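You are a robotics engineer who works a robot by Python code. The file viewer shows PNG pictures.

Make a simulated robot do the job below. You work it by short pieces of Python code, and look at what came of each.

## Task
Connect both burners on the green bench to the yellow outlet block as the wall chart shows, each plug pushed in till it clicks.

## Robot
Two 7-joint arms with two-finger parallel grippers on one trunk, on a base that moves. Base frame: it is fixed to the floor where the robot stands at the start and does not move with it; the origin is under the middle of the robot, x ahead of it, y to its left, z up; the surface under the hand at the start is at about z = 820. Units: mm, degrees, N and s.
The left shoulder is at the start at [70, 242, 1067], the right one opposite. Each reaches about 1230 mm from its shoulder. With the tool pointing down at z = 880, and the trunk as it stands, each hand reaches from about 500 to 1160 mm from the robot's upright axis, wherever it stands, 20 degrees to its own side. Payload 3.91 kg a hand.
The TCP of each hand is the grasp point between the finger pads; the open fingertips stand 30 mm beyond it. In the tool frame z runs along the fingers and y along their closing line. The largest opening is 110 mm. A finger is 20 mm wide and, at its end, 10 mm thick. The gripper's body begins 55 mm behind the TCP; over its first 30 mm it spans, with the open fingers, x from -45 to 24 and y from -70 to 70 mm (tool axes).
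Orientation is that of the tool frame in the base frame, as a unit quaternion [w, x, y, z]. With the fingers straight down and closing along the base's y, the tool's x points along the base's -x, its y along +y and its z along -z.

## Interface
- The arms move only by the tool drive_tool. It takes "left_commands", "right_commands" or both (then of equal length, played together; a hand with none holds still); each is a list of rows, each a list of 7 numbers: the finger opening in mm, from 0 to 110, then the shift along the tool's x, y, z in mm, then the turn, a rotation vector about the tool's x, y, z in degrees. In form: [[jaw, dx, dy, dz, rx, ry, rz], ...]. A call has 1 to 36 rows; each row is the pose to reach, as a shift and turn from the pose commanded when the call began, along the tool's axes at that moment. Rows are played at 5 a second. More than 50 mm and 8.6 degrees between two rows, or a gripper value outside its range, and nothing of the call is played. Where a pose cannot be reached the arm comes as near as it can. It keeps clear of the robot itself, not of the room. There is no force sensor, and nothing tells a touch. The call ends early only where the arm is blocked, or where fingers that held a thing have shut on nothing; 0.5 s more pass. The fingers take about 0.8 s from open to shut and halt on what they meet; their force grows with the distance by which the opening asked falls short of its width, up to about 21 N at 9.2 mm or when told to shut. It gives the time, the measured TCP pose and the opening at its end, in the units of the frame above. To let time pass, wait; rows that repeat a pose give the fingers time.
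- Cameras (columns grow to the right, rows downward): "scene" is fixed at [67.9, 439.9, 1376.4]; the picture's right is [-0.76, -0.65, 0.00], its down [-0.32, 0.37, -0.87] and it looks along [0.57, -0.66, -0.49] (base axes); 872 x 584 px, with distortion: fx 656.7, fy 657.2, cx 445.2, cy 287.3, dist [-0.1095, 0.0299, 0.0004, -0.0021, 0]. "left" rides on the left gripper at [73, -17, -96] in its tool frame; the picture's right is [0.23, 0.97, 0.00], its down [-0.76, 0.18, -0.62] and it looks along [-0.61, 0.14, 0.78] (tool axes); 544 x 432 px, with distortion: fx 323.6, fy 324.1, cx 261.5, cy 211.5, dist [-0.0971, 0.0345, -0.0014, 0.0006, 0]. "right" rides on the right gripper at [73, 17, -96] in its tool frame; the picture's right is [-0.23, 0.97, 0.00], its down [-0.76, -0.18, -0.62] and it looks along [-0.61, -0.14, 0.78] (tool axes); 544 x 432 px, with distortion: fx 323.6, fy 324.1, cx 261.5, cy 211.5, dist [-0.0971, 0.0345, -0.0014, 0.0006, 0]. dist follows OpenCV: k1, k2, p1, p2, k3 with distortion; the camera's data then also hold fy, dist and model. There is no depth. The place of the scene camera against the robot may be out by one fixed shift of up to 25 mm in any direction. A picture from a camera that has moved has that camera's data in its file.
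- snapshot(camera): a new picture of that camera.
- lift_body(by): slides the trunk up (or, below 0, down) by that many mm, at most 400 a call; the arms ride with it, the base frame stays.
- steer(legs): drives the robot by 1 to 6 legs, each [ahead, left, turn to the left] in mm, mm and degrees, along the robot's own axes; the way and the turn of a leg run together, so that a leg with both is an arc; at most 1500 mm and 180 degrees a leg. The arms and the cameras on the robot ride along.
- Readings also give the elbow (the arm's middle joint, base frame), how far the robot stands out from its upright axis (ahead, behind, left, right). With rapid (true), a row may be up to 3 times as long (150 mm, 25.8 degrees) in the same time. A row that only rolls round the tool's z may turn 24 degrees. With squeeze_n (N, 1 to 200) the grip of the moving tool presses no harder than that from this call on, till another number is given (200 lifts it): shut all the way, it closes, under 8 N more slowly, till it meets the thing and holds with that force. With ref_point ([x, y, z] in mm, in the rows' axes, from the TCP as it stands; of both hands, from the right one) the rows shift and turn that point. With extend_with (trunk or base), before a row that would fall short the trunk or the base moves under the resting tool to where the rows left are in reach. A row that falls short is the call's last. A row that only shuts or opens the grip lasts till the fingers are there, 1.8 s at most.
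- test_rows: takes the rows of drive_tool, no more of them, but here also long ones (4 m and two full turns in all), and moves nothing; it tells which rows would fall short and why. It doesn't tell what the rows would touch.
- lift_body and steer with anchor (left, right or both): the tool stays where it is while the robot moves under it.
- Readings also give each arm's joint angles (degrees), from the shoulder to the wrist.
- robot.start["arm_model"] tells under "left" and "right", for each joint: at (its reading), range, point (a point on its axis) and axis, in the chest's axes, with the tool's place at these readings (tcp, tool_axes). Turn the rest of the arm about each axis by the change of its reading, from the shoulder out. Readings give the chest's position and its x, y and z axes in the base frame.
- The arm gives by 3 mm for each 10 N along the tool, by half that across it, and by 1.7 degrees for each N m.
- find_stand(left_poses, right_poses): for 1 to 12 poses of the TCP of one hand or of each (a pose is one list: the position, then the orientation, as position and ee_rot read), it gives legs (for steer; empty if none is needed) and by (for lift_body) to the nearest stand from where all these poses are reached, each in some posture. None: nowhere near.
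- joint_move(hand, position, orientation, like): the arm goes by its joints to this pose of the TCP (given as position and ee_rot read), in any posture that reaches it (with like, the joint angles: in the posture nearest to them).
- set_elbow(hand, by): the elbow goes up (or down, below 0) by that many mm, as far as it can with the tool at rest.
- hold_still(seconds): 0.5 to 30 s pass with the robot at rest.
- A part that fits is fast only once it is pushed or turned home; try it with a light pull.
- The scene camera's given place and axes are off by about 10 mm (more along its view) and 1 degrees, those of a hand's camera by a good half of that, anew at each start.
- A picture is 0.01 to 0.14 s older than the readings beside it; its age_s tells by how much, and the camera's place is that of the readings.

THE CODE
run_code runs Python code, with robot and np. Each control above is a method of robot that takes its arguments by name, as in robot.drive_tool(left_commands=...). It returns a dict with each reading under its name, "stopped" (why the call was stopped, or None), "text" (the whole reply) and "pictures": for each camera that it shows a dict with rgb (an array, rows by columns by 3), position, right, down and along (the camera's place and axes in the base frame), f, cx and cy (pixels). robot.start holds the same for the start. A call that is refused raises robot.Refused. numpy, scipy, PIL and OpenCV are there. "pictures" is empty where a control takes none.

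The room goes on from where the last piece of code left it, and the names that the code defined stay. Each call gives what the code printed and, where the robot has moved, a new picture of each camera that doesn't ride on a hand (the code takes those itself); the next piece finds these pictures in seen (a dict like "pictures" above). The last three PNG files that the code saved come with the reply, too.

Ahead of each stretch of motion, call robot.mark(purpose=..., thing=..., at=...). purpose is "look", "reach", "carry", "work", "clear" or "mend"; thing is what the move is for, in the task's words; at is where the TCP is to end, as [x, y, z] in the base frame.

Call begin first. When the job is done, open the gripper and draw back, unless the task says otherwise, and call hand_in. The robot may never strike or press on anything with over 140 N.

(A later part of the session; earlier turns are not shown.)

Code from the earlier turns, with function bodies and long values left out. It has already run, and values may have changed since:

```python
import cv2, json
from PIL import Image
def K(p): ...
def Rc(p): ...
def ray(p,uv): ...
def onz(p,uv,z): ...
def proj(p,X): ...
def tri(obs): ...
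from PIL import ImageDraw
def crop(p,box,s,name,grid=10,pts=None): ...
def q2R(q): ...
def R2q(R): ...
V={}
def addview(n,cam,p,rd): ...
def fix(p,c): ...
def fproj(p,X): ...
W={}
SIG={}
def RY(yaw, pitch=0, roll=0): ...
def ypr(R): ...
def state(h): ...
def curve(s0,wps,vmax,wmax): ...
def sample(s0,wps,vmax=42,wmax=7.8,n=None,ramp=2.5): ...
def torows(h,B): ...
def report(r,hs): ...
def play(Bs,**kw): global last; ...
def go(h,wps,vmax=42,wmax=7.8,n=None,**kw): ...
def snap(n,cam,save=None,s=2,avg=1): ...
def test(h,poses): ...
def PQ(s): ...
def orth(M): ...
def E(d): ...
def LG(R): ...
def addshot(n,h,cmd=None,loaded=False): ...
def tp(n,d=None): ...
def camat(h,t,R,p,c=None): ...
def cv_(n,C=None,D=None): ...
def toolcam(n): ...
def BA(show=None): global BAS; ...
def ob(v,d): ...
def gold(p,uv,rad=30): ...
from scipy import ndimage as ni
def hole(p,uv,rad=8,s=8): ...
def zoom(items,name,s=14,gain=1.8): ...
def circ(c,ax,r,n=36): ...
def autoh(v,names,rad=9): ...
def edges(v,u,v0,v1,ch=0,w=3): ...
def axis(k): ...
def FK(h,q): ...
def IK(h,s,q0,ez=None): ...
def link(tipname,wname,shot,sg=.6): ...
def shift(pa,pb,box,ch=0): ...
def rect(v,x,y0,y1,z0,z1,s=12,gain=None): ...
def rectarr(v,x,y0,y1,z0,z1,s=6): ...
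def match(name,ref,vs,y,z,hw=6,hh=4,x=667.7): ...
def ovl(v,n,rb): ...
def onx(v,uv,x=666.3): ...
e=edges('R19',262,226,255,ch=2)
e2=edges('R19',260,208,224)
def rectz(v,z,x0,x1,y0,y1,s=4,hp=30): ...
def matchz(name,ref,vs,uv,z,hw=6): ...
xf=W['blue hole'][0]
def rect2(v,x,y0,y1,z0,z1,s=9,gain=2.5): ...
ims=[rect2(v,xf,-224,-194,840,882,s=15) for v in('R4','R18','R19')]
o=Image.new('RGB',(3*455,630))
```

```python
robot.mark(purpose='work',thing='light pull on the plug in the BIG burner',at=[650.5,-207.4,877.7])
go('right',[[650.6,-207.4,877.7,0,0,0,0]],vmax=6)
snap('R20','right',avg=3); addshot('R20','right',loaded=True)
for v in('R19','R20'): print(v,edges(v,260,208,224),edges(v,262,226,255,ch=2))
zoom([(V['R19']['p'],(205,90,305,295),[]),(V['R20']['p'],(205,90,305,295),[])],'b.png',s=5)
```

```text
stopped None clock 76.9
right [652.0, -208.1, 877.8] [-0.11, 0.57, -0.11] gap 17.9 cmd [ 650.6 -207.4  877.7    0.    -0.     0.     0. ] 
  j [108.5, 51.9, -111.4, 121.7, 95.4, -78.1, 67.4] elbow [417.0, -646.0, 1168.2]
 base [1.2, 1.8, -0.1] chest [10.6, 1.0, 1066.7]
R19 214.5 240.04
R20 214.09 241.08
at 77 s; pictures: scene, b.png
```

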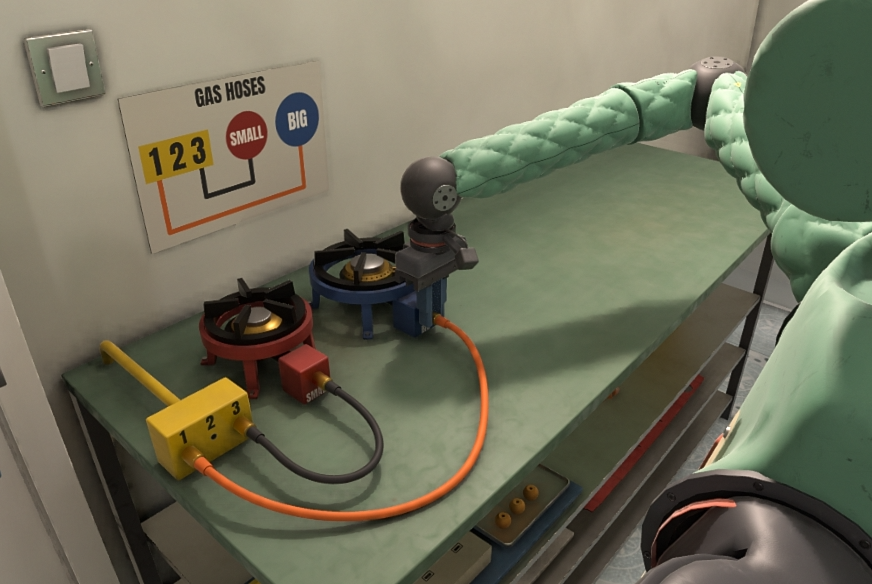

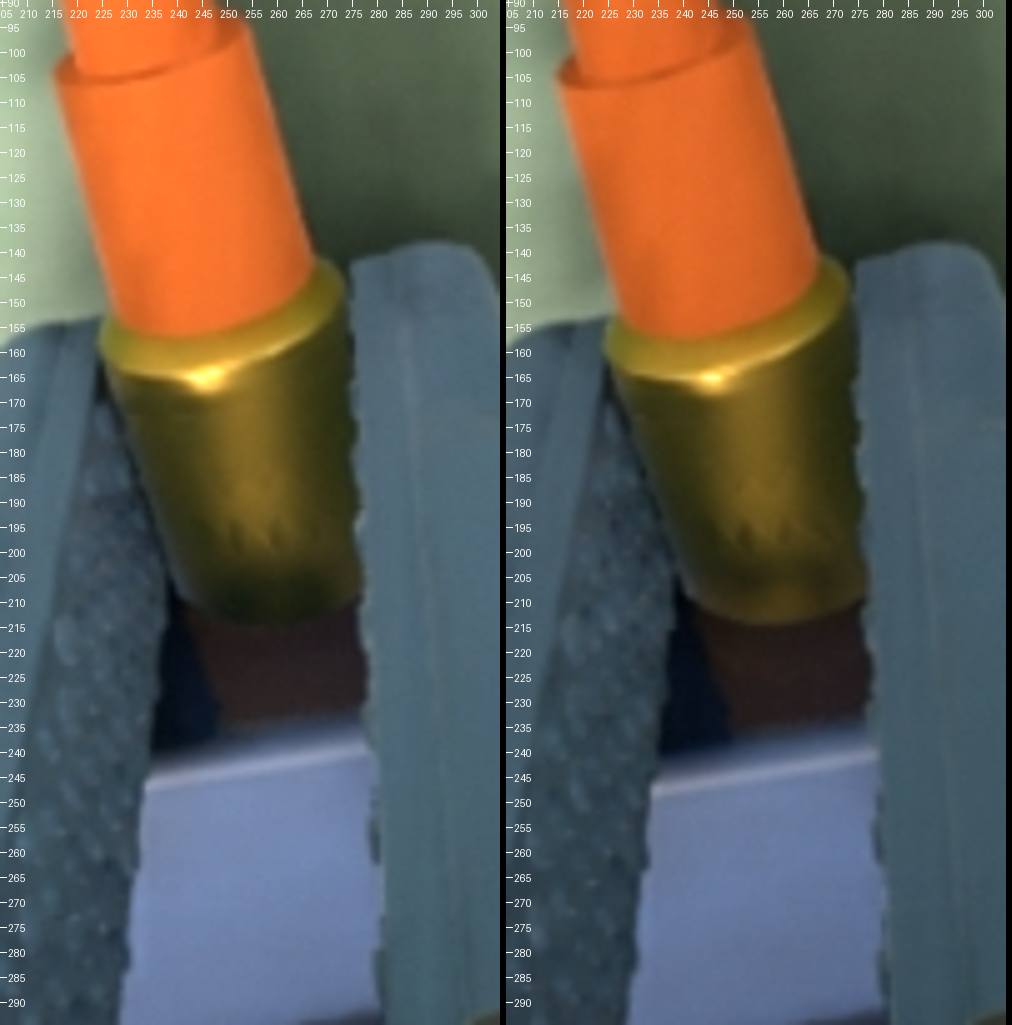

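```python
matchz('bscrew2','R19',['R20'],(411,234),826.3)
matchz('spot2','R19',['R20'],(97.5,215),818.4)
BA(['blue hole'])
xf=W['blue hole'][0]
def rim(v,u,v0,v1):
    im=V[v]['p']['rgb'][v0:v1,u-2:u+3].astype(float).mean(1); return im
for v in('R19','R20'):
    print(v,np.round(rim(v,259,210,220)).astype(int).tolist())
    t,R=tp(v);print(t,ypr(R),'hole in tool',R.T@(W['blue hole']-t))
print('rim above hole',onx('R19',(260,214.4),xf)-W['blue hole'],onx('R20',(260,214.2),xf)-W['blue hole'])
snap('S29','scene',avg=4)
zoom([(V['S29']['p'],(415,300,455,335),ovl('S29','blue hole',7.2)),(V['S29']['p'],(305,364,345,399),ovl('S29','red hole',6.8))],'a.png',s=18,gain=1.4)
zoom([(V['S29']['p'],(176,440,221,480),ovl('S29','s1',7.2)),(V['S29']['p'],(227,410,272,450),ovl('S29','s3',6.8))],'b.png',s=17,gain=1.4)
match('d1a','R5',['R14'],206,869);match('d1b','R5',['R14'],207,881);match('d3a','L2',['R14'],135.5,870);match('d3b','L2',['R14'],135.5,880)
BA(['s1'])
zoom([(V[v]['p'],(208,85,292,235),ovl(v,n,7.2)) for v,n in(('R10','s1'),('R14','s1'),('R19','blue hole'),('R20','blue hole'))],'c.png',s=5,gain=1.6)
```

```text
bscrew2 R20 0.65 -0.25 0.99
spot2 R20 0.1 -1.55 0.95
scene [-2.88, -14.48, -7.61, -0.02, 0.07, -0.3] +- [2.1 2.5 1.2 0.1 0.1 0.1]
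left [-2.69, 0.82, 3.79, 0.07, 0.41, -0.13] +- [0.4 0.4 0.4 0.1 0.1 0.1]
right [2.92, -1.63, 14.65, 0.38, -0.22, -0.35] +- [0.6 0.6 0.5 0.2 0.2 0.1]
off {'left': array([-2. ,  1.3,  0.9]), 'right': array([ 0.1, -1.2, -0.3])}
blue hole [ 666.2 -209.2  853.4] +- [0.7 0.4 0.8] {'R17': 0.0, 'R18': 0.0, 'R4': 0.1, 'S0': 0.0}
R19 [[18, 19, 9], [17, 18, 9], [16, 17, 9], [16, 17, 10], [17, 17, 12], [19, 17, 14], [20, 17, 16], [20, 16, 16], [21, 16, 17], [21, 17, 17]]
[ 654.1 -208.9  876.9] [-0.  -0.8 -0.1] hole in tool [-12.4  -0.2  23.3]
R20 [[38, 32, 13], [39, 32, 13], [40, 33, 14], [39, 32, 16], [32, 26, 16], [22, 17, 11], [19, 15, 12], [20, 15, 14], [20, 15, 13], [20, 16, 14]]
[ 653.2 -208.8  876.6] [-0.1  0.6 -0.1] hole in tool [-12.8  -0.3  23.3]
rim above hole [ 0.  -0.8  7.6] [ 0.  -0.8  6.8]
d1a R14 0.0 0.17 0.95
d1b R14 0.0 0.17 0.97
d3a R14 0.83 0.5 0.96
d3b R14 0.83 0.33 0.97
scene [-2.86, -14.55, -7.73, -0.02, 0.06, -0.3] +- [2.1 2.5 1.2 0.1 0.1 0.1]
left [-2.76, 0.84, 3.77, 0.08, 0.42, -0.12] +- [0.4 0.4 0.4 0.1 0.1 0.1]
right [2.91, -1.67, 14.64, 0.37, -0.22, -0.34] +- [0.6 0.6 0.5 0.2 0.2 0.1]
off {'left': array([-2. ,  1.3,  1. ]), 'right': array([ 0.1, -1.2, -0.3])}
s1 [667.6 207.1 853.6] +- [0.4 0.4 0.5] {'L0': 0.3, 'L1': 0.2, 'L12': 0.2, 'L16': 0.1, 'L17': 0.0, 'L18': 0.1, 'L2': 0.3, 'L4': 0.2, 'R5': 0.2, 'R6': 0.2, 'S0': 0.4}
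at 77 s; pictures: a.png, b.png, c.png
```

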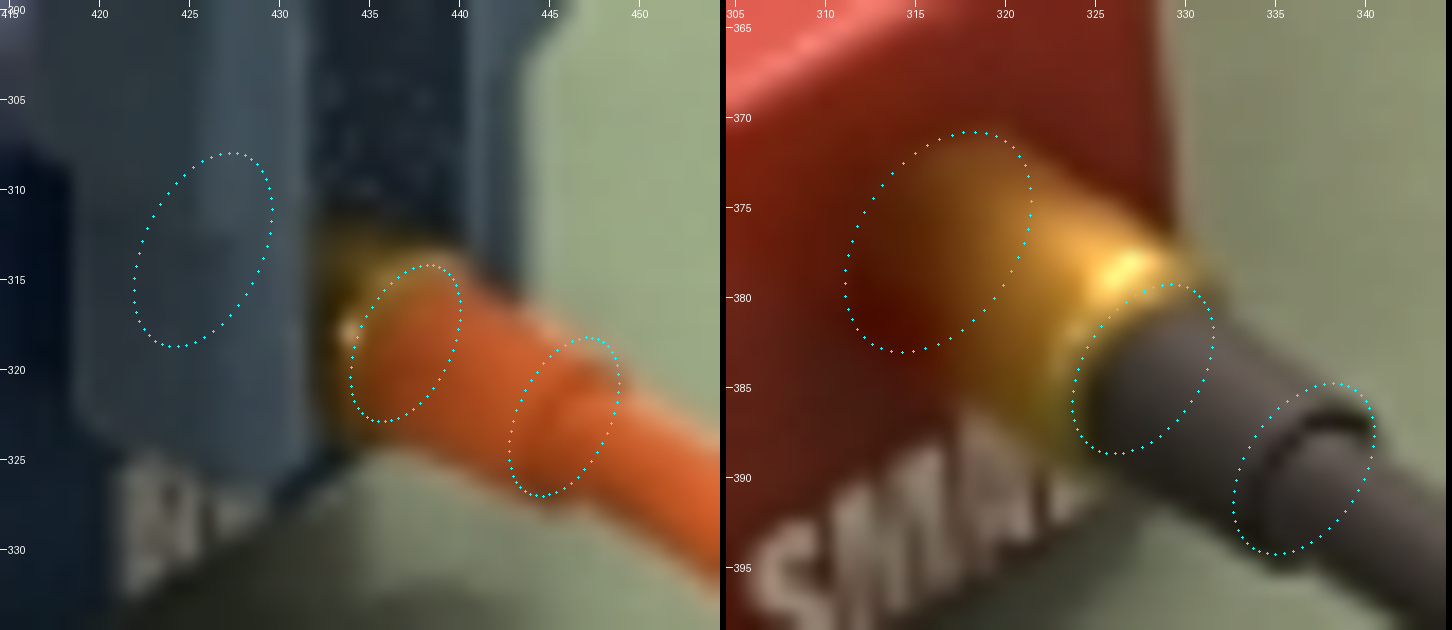

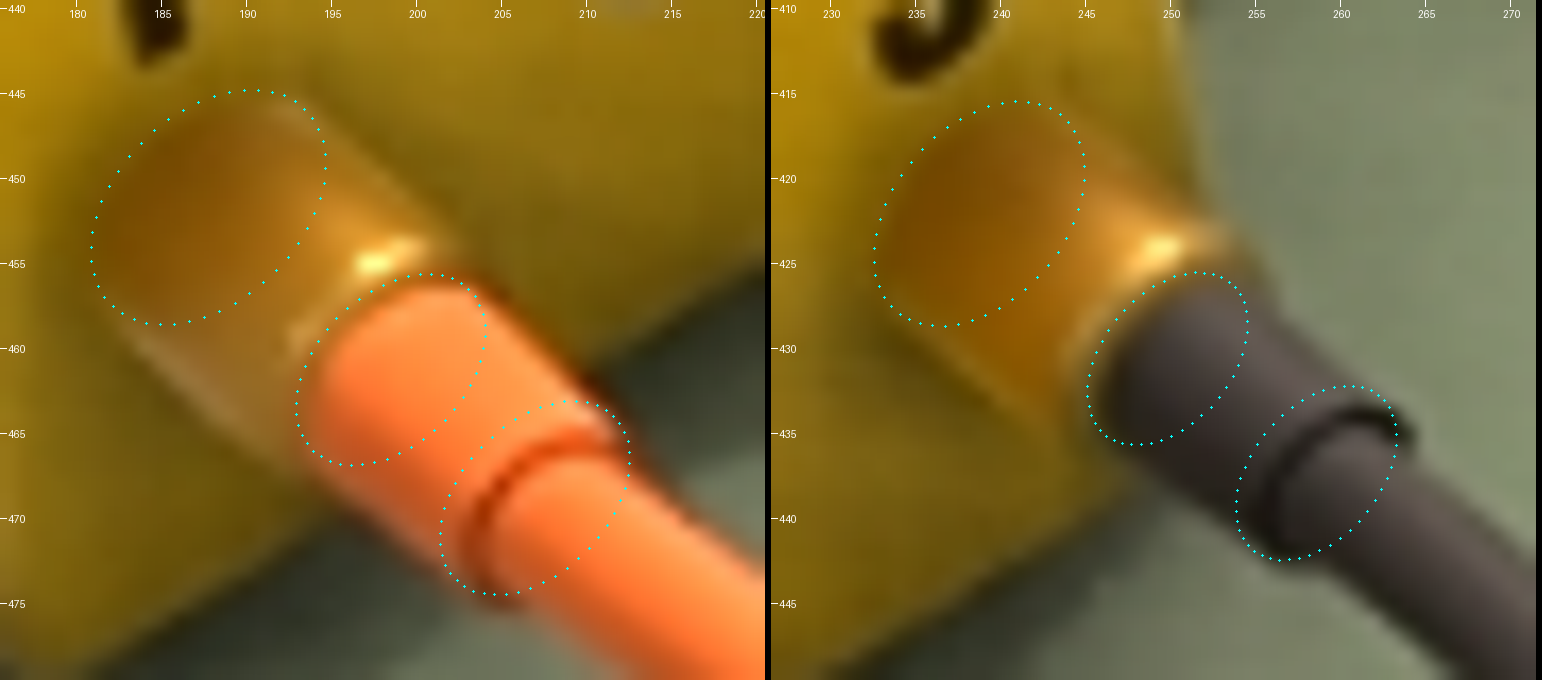

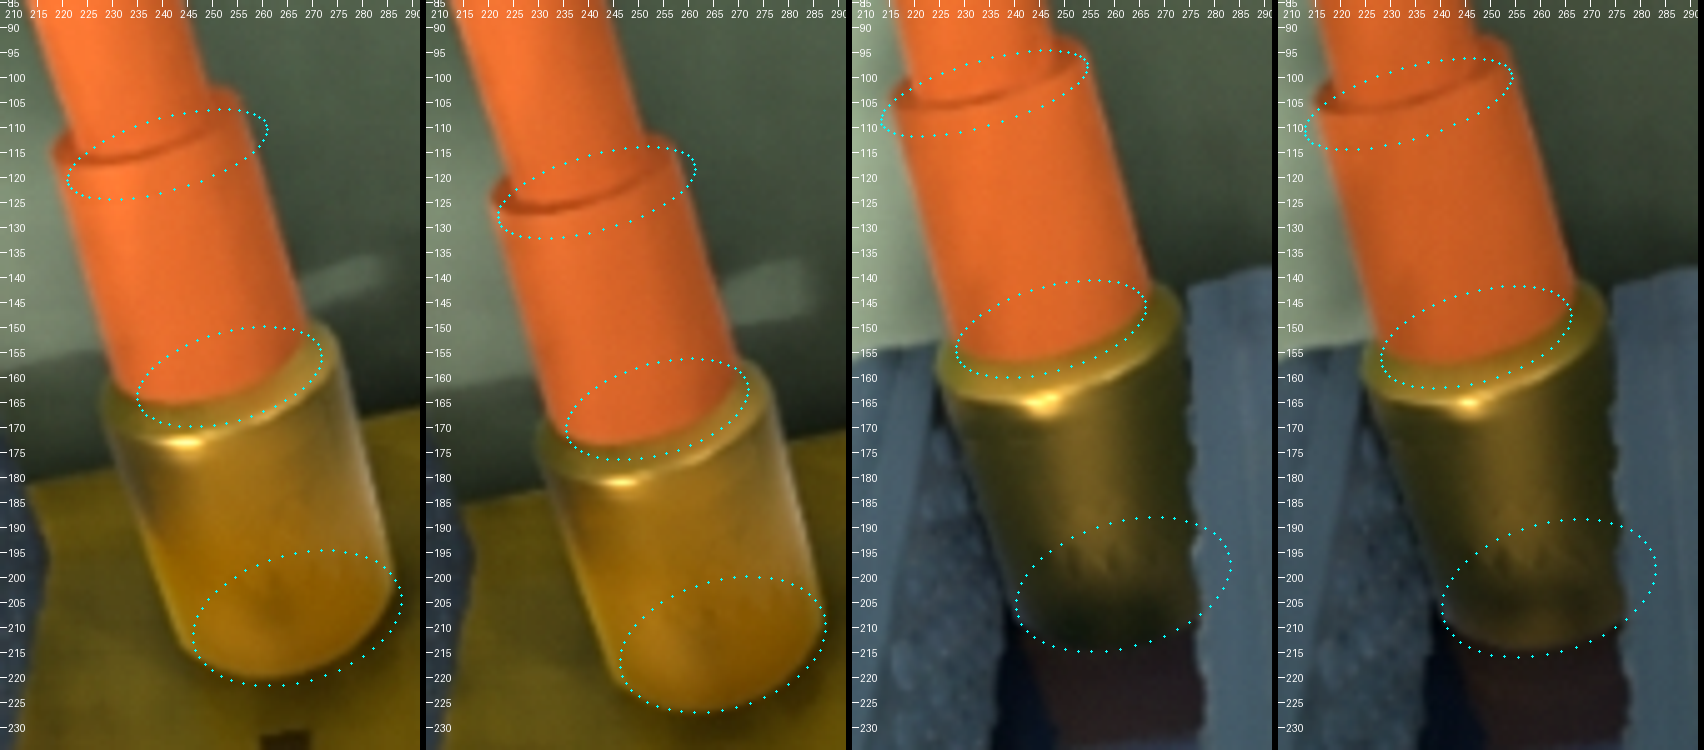

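```python
robot.mark(purpose='work',thing='press the plug in the BIG burner fully home',at=[654.5,-208,877])
go('right',[[659,-207.9,877.2,0,0.6,0,0]],vmax=3)
snap('R21','right',avg=3); addshot('R21','right',loaded=True)
matchz('bscrew2','R19',['R21'],(411,234),826.3)
matchz('spot2','R19',['R21'],(97.5,215),818.4)
BA(['blue hole']); xf=W['blue hole'][0]
for v in('R19','R20','R21'):
    e=edges(v,260,206,224); print(v,e,edges(v,262,226,255,ch=2),edges(v,240,148,160),np.round(rim(v,259,209,218)).astype(int).tolist(),onx(v,(260,e),xf)-W['blue hole'])
zoom([(V[v]['p'],(208,85,292,255),ovl(v,n,7.2)) for v,n in(('R14','s1'),('R19','blue hole'),('R20','blue hole'),('R21','blue hole'))],'c.png',s=5,gain=1.6)
```

```text
stopped None clock 78.3
right [654.3, -209.0, 878.1] [-0.34, -0.11, -0.0] gap 17.9 cmd [ 659.  -207.9  877.2    0.     0.6    0.     0. ] 
  j [108.2, 51.4, -111.3, 120.8, 96.1, -78.4, 66.9] elbow [421.3, -644.7, 1171.3]
 base [0.8, 1.8, -0.1] chest [5.1, 0.1, 1065.7]
bscrew2 R21 1.4 -0.35 1.0
spot2 R21 0.9 -0.75 0.97
scene [-2.8, -14.46, -7.74, -0.01, 0.06, -0.3] +- [2.1 2.5 1.2 0.1 0.1 0.1]
left [-2.77, 0.84, 3.75, 0.07, 0.42, -0.12] +- [0.4 0.4 0.4 0.1 0.1 0.1]
right [2.93, -1.73, 14.63, 0.35, -0.23, -0.34] +- [0.5 0.6 0.5 0.2 0.2 0.1]
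off {'left': array([-2. ,  1.3,  1. ]), 'right': array([ 0.1, -1.2, -0.3])}
blue hole [ 666.4 -209.3  853.4] +- [0.7 0.4 0.8] {'R17': 0.0, 'R18': 0.0, 'R4': 0.1, 'S0': 0.1}
R19 214.5 240.04 156.35 [[18, 19, 9], [18, 19, 9], [17, 18, 9], [16, 17, 9], [16, 17, 10], [17, 17, 12], [19, 17, 14], [20, 17, 16], [20, 16, 16]] [ 0.  -0.8  7.7]
R20 214.09 241.08 156.73 [[37, 31, 13], [38, 32, 13], [39, 32, 13], [40, 33, 14], [39, 32, 16], [32, 26, 16], [22, 17, 11], [19, 15, 12], [20, 15, 14]] [ 0.  -0.8  6.7]
R21 213.76 238.97 156.74 [[28, 25, 11], [28, 24, 11], [28, 24, 11], [27, 24, 11], [25, 22, 12], [22, 19, 13], [17, 14, 12], [17, 14, 13], [17, 14, 14]] [ 0.  -0.8  7.7]
at 78 s; pictures: scene, c.png
```

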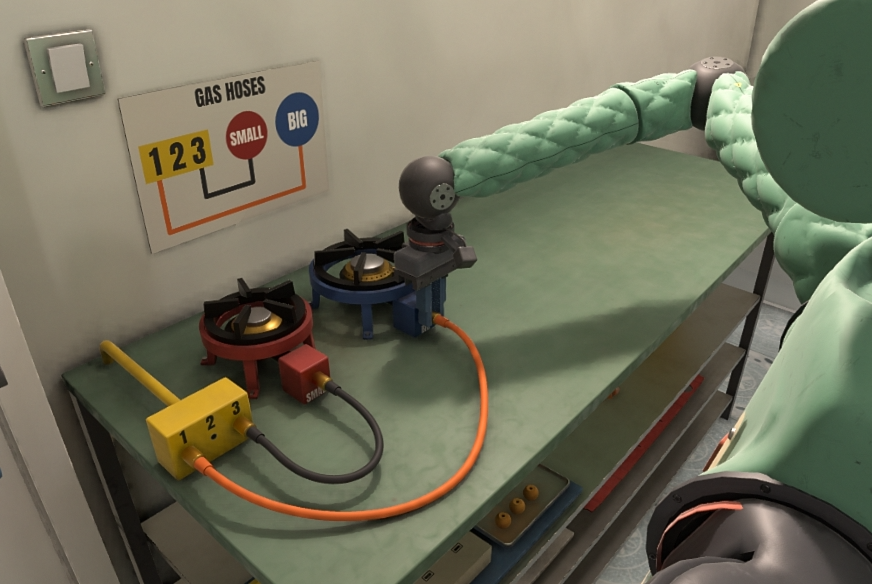

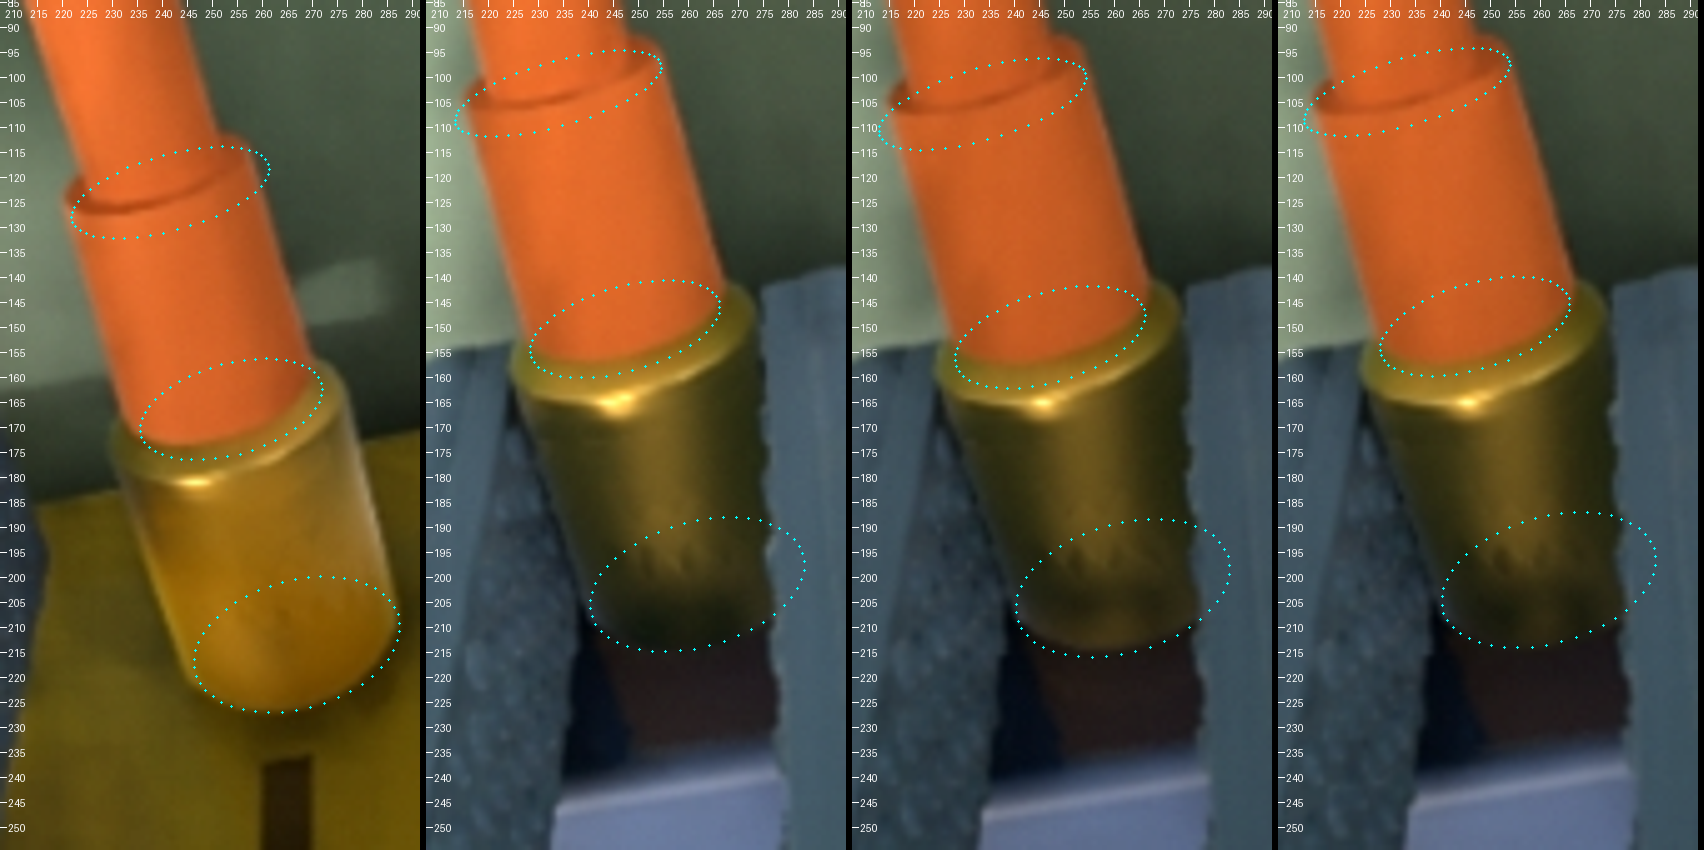

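```python
robot.mark(purpose='clear',thing='plug in the BIG burner',at=[654,-208,877.3])
s0=state('right');s1=np.array([654.2,-207.9,877.3,0,0.2,0,0])
play({'right':[(s0+s1)/2,s1,np.r_[s1[:6],38]]})
snap('R22','right','a.png',avg=3); addshot('R22','right')
matchz('bscrew2','R19',['R22'],(411,234),826.3)
matchz('spot2','R19',['R22'],(97.5,215),818.4)
BA(['blue hole']); xf=W['blue hole'][0]
ims=[rect2(v,xf,-236,-182,818,882,s=9,gain=2) for v in('R4','R18','R22')]
o=Image.new('RGB',(3*490,580))
for i,im in enumerate(ims): o.paste(im,(i*490,0))
o.save('c.png')
```

```text
stopped None clock 79.4
right [654.4, -208.0, 878.4] [-0.11, 0.11, 0.0] gap 37.6 cmd [ 654.2 -207.9  877.3    0.     0.2    0.    38. ] 
  j [108.2, 51.6, -111.1, 121.2, 95.8, -78.3, 67.1] elbow [419.1, -644.3, 1168.9]
 base [1.1, 1.8, -0.1] chest [9.2, 0.7, 1066.3]
bscrew2 R22 0.05 -0.15 0.99
spot2 R22 0.1 -0.9 0.96
scene [-2.83, -14.53, -7.77, -0.02, 0.06, -0.3] +- [2.1 2.5 1.2 0.1 0.1 0.1]
left [-2.76, 0.83, 3.75, 0.07, 0.42, -0.12] +- [0.4 0.4 0.4 0.1 0.1 0.1]
right [3.01, -1.76, 14.67, 0.33, -0.26, -0.32] +- [0.5 0.6 0.5 0.2 0.2 0.1]
off {'left': array([-2. ,  1.3,  1. ]), 'right': array([ 0.1, -1.1, -0.2])}
blue hole [ 666.3 -209.4  853.4] +- [0.7 0.4 0.8] {'R17': 0.0, 'R18': 0.0, 'R4': 0.1, 'S0': 0.1}
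at 79 s; pictures: scene, a.png, c.png
```

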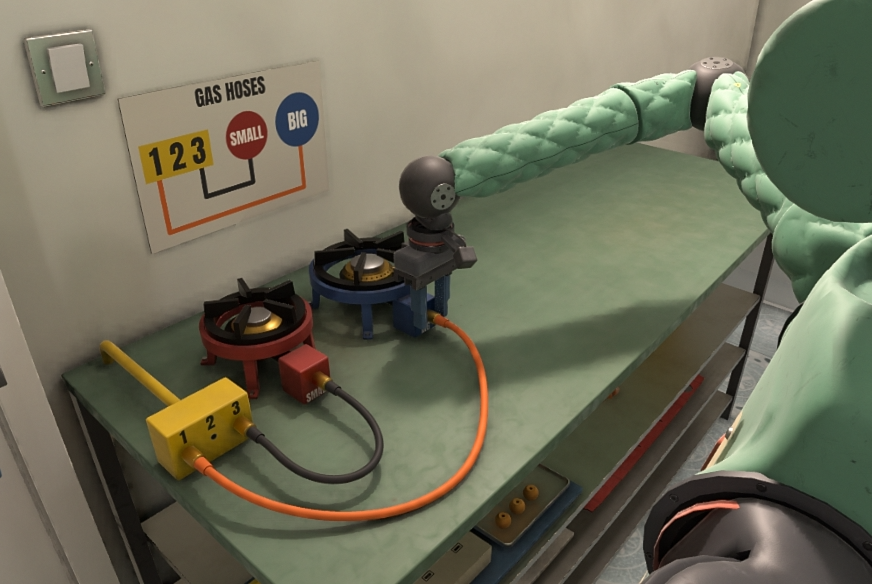

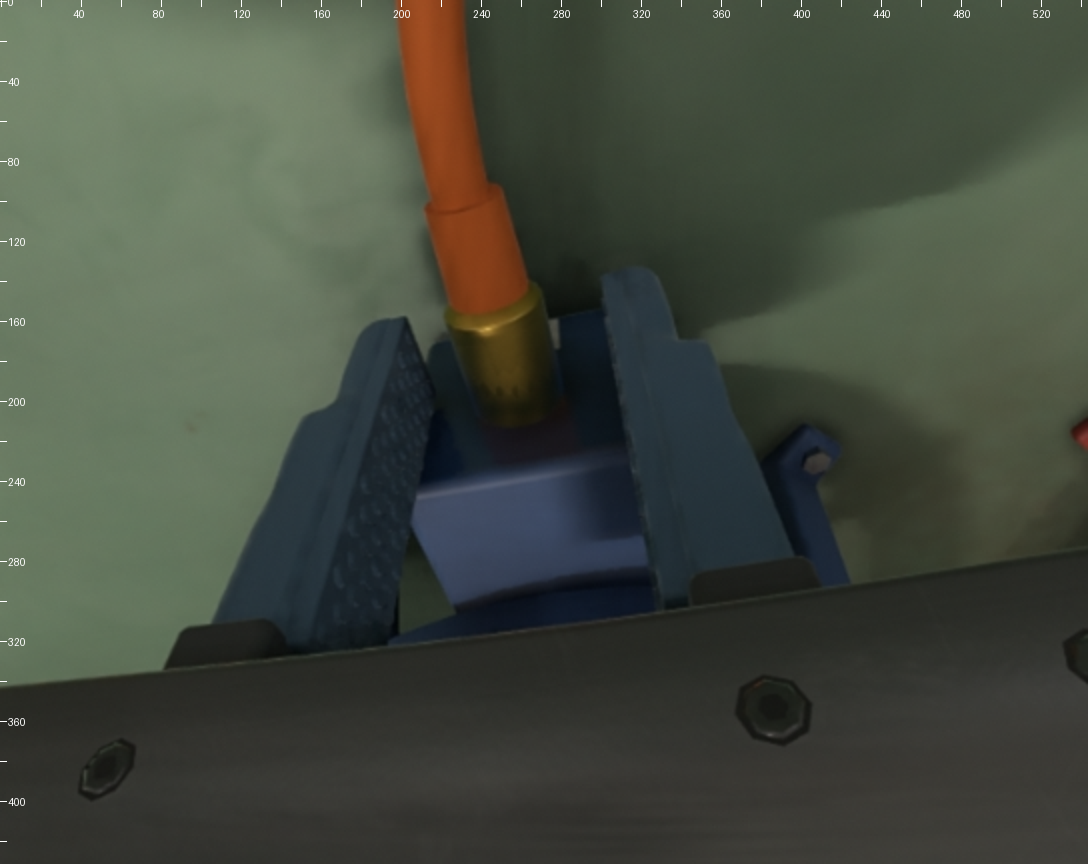

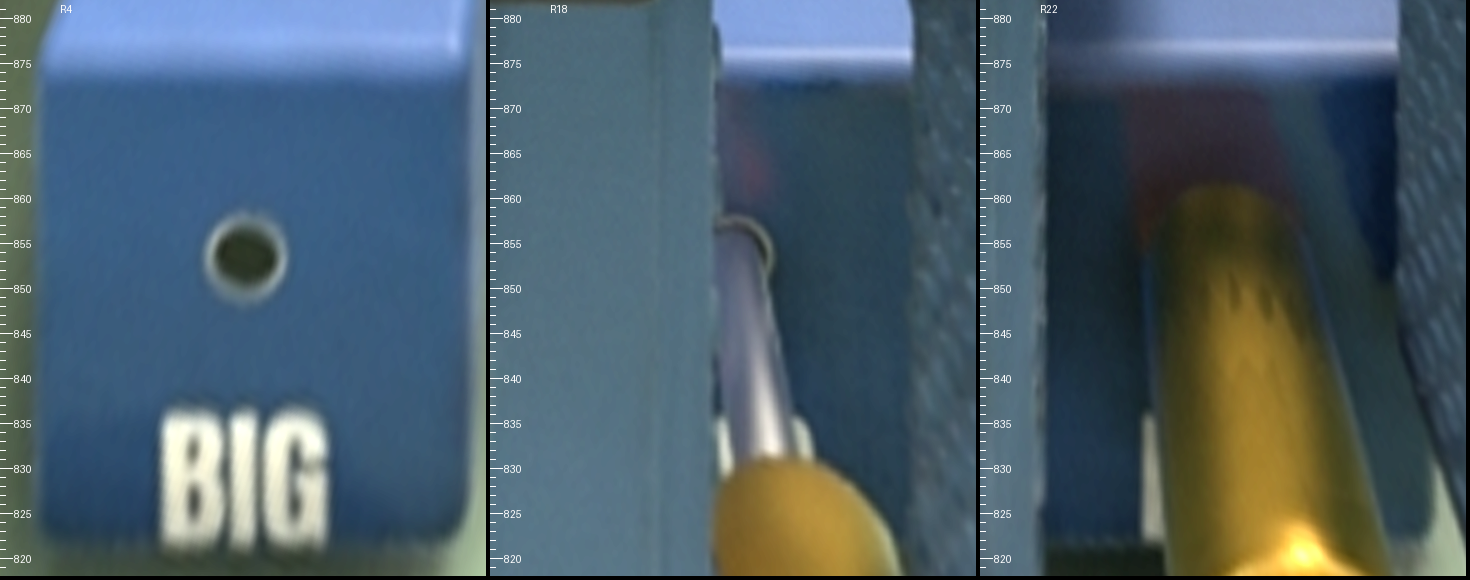

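```python
robot.mark(purpose='clear',thing='plug in the BIG burner',at=[590,-380,1040])
go('right',[[641,-209,918,0,0,0,38],[610,-290,995,0,0,0,38],[590,-380,1040,0,0,0,38]],vmax=36)
snap('S30','scene',avg=4); snap('R23','right','b.png',avg=2)
crop(V['S30']['p'],(90,215,520,545),4,'a.png',grid=0)
zoom([(V['S30']['p'],b,ovl('S30',n,r)) for b,n,r in(((176,440,216,480),'s1',7.2),((227,410,267,450),'s3',6.8),((305,362,345,402),'red hole',6.8),((415,298,455,338),'blue hole',7.2))],'c.png',s=11,gain=1.4)
for n,b in(('yellow',(140,375,230,440)),('red',(200,300,305,365)),('blue',(310,250,415,335))): print(n,np.round(shift(V['S0']['p'],V['S30']['p'],b),2).tolist())
```

```text
stopped None clock 82.3
right [590.3, -381.4, 1040.3] [-0.11, 0.11, 0.11] gap 37.6 cmd [ 590. -380. 1040.    0.   -0.    0.   38.] 
  j [122.7, 71.9, -106.5, 123.8, 106.0, -96.3, 51.5] elbow [245.3, -744.4, 1163.9]
 base [1.0, 1.8, -0.1] chest [7.1, -0.7, 1066.6]
yellow [-0.01, 0.03]
red [0.03, -0.04]
blue [0.01, -0.02]
at 82 s; pictures: scene, b.png, a.png, c.png
```

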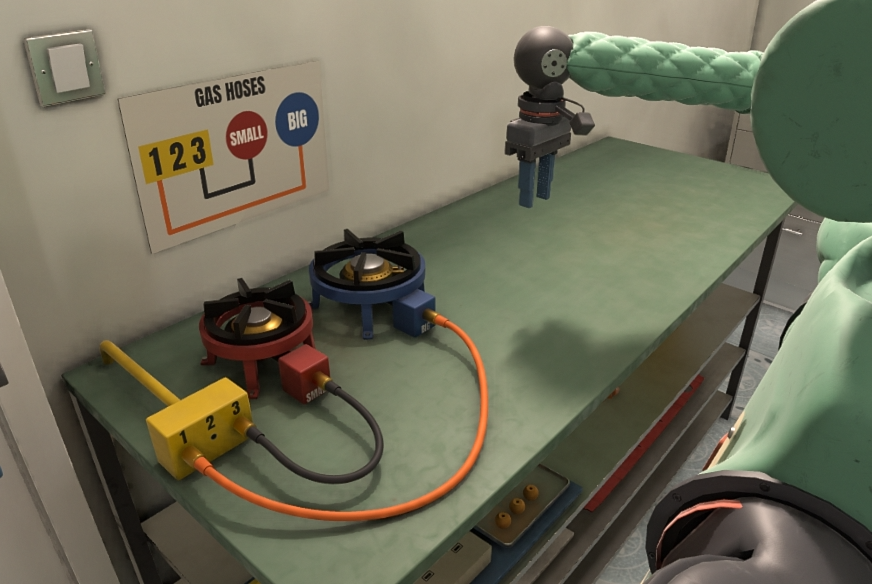

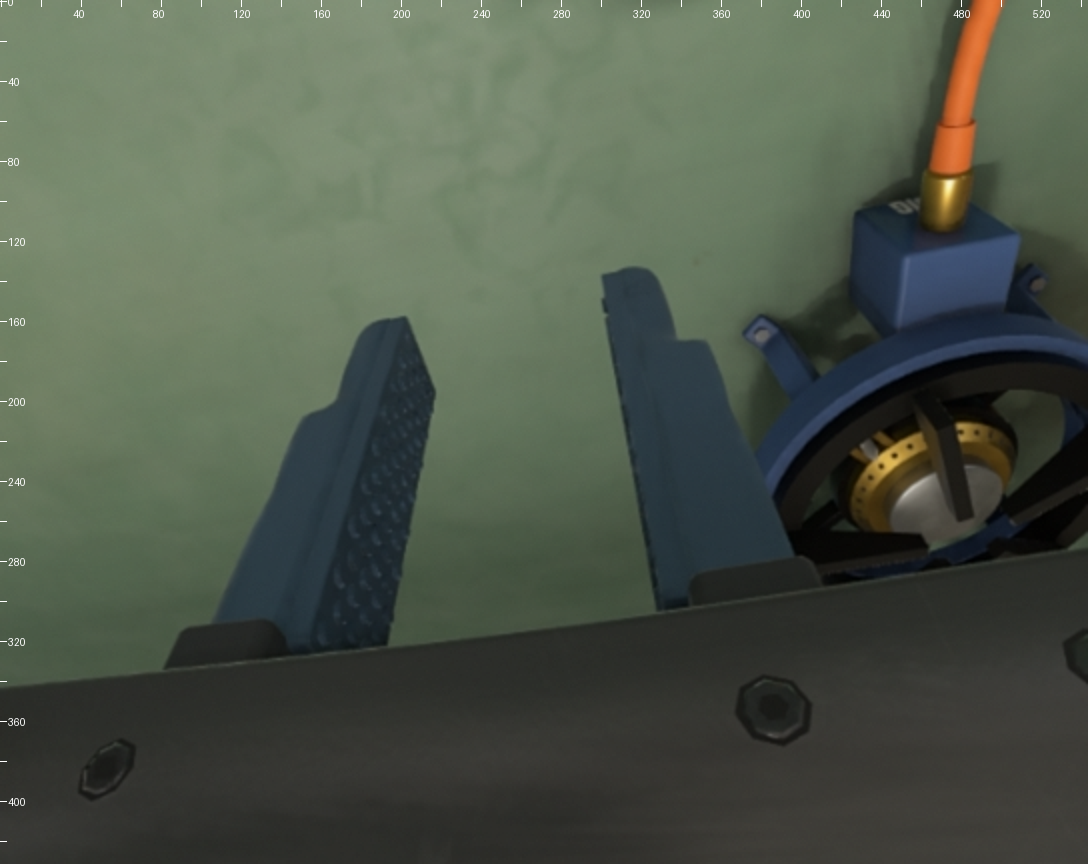

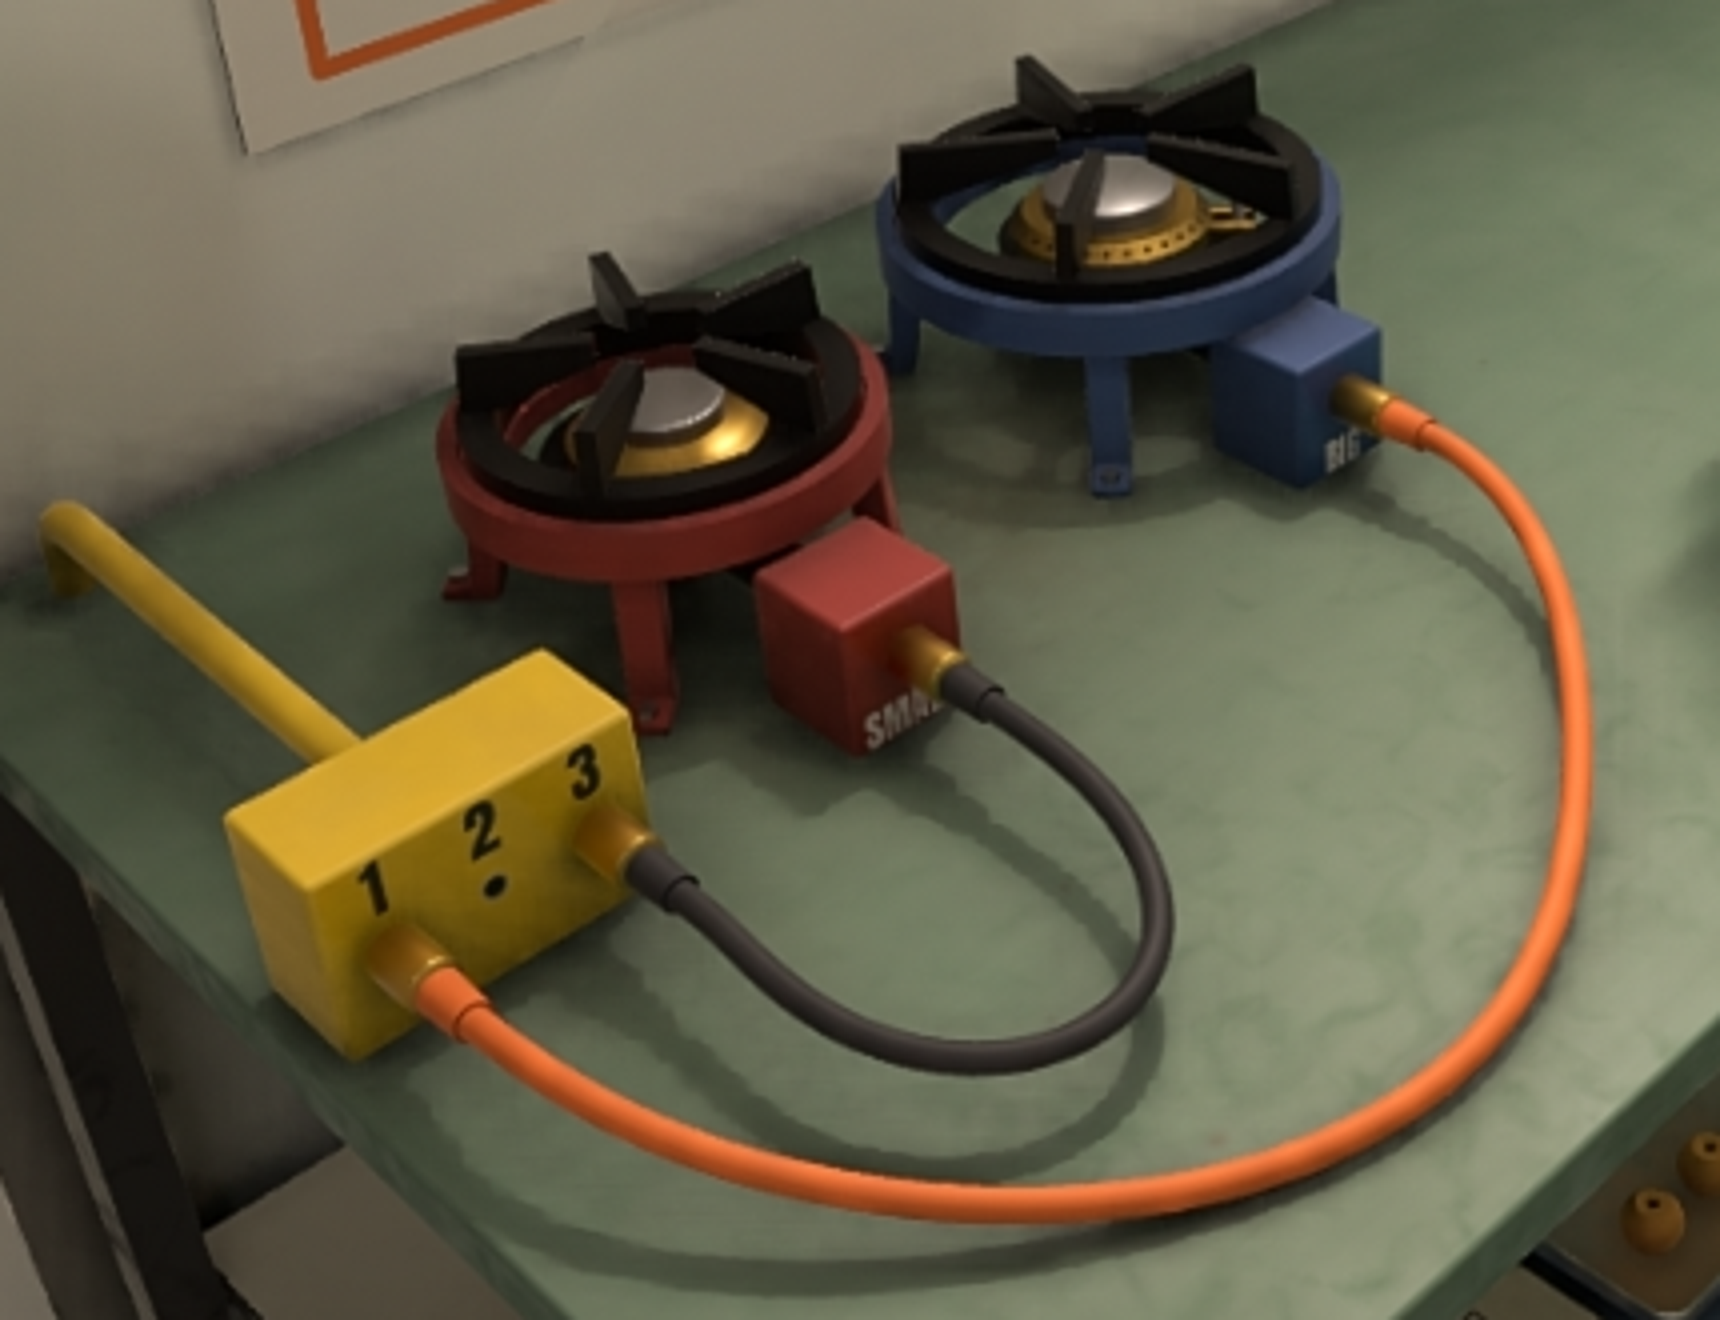

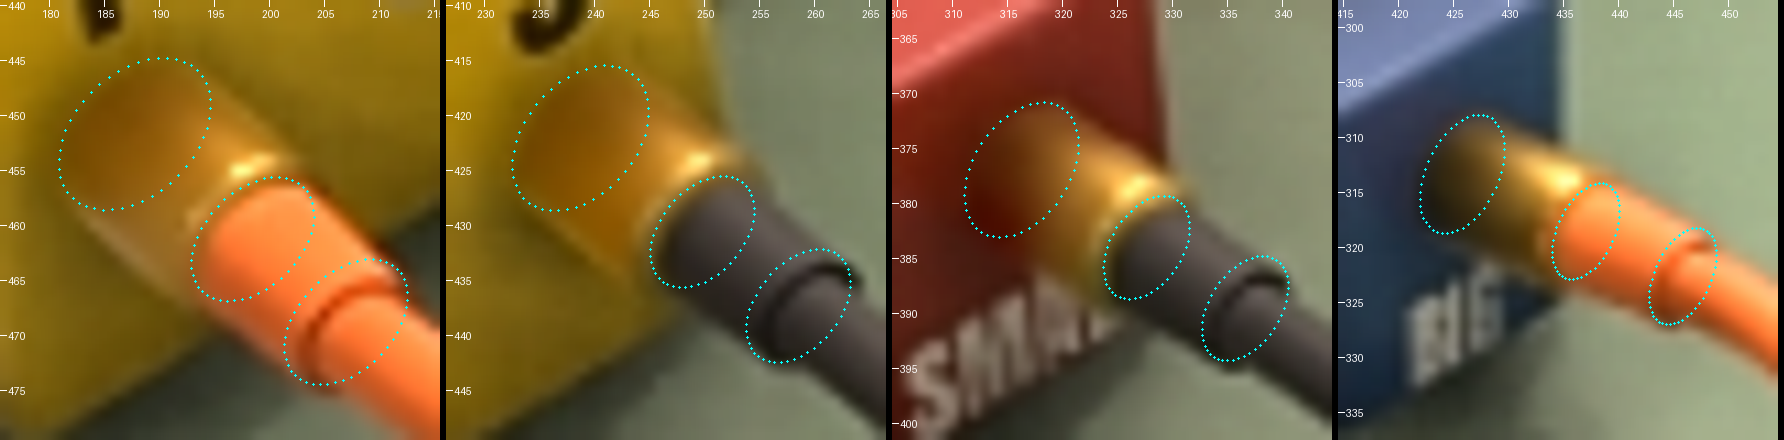

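Request:
hand_in()

```text
Handed in.
```

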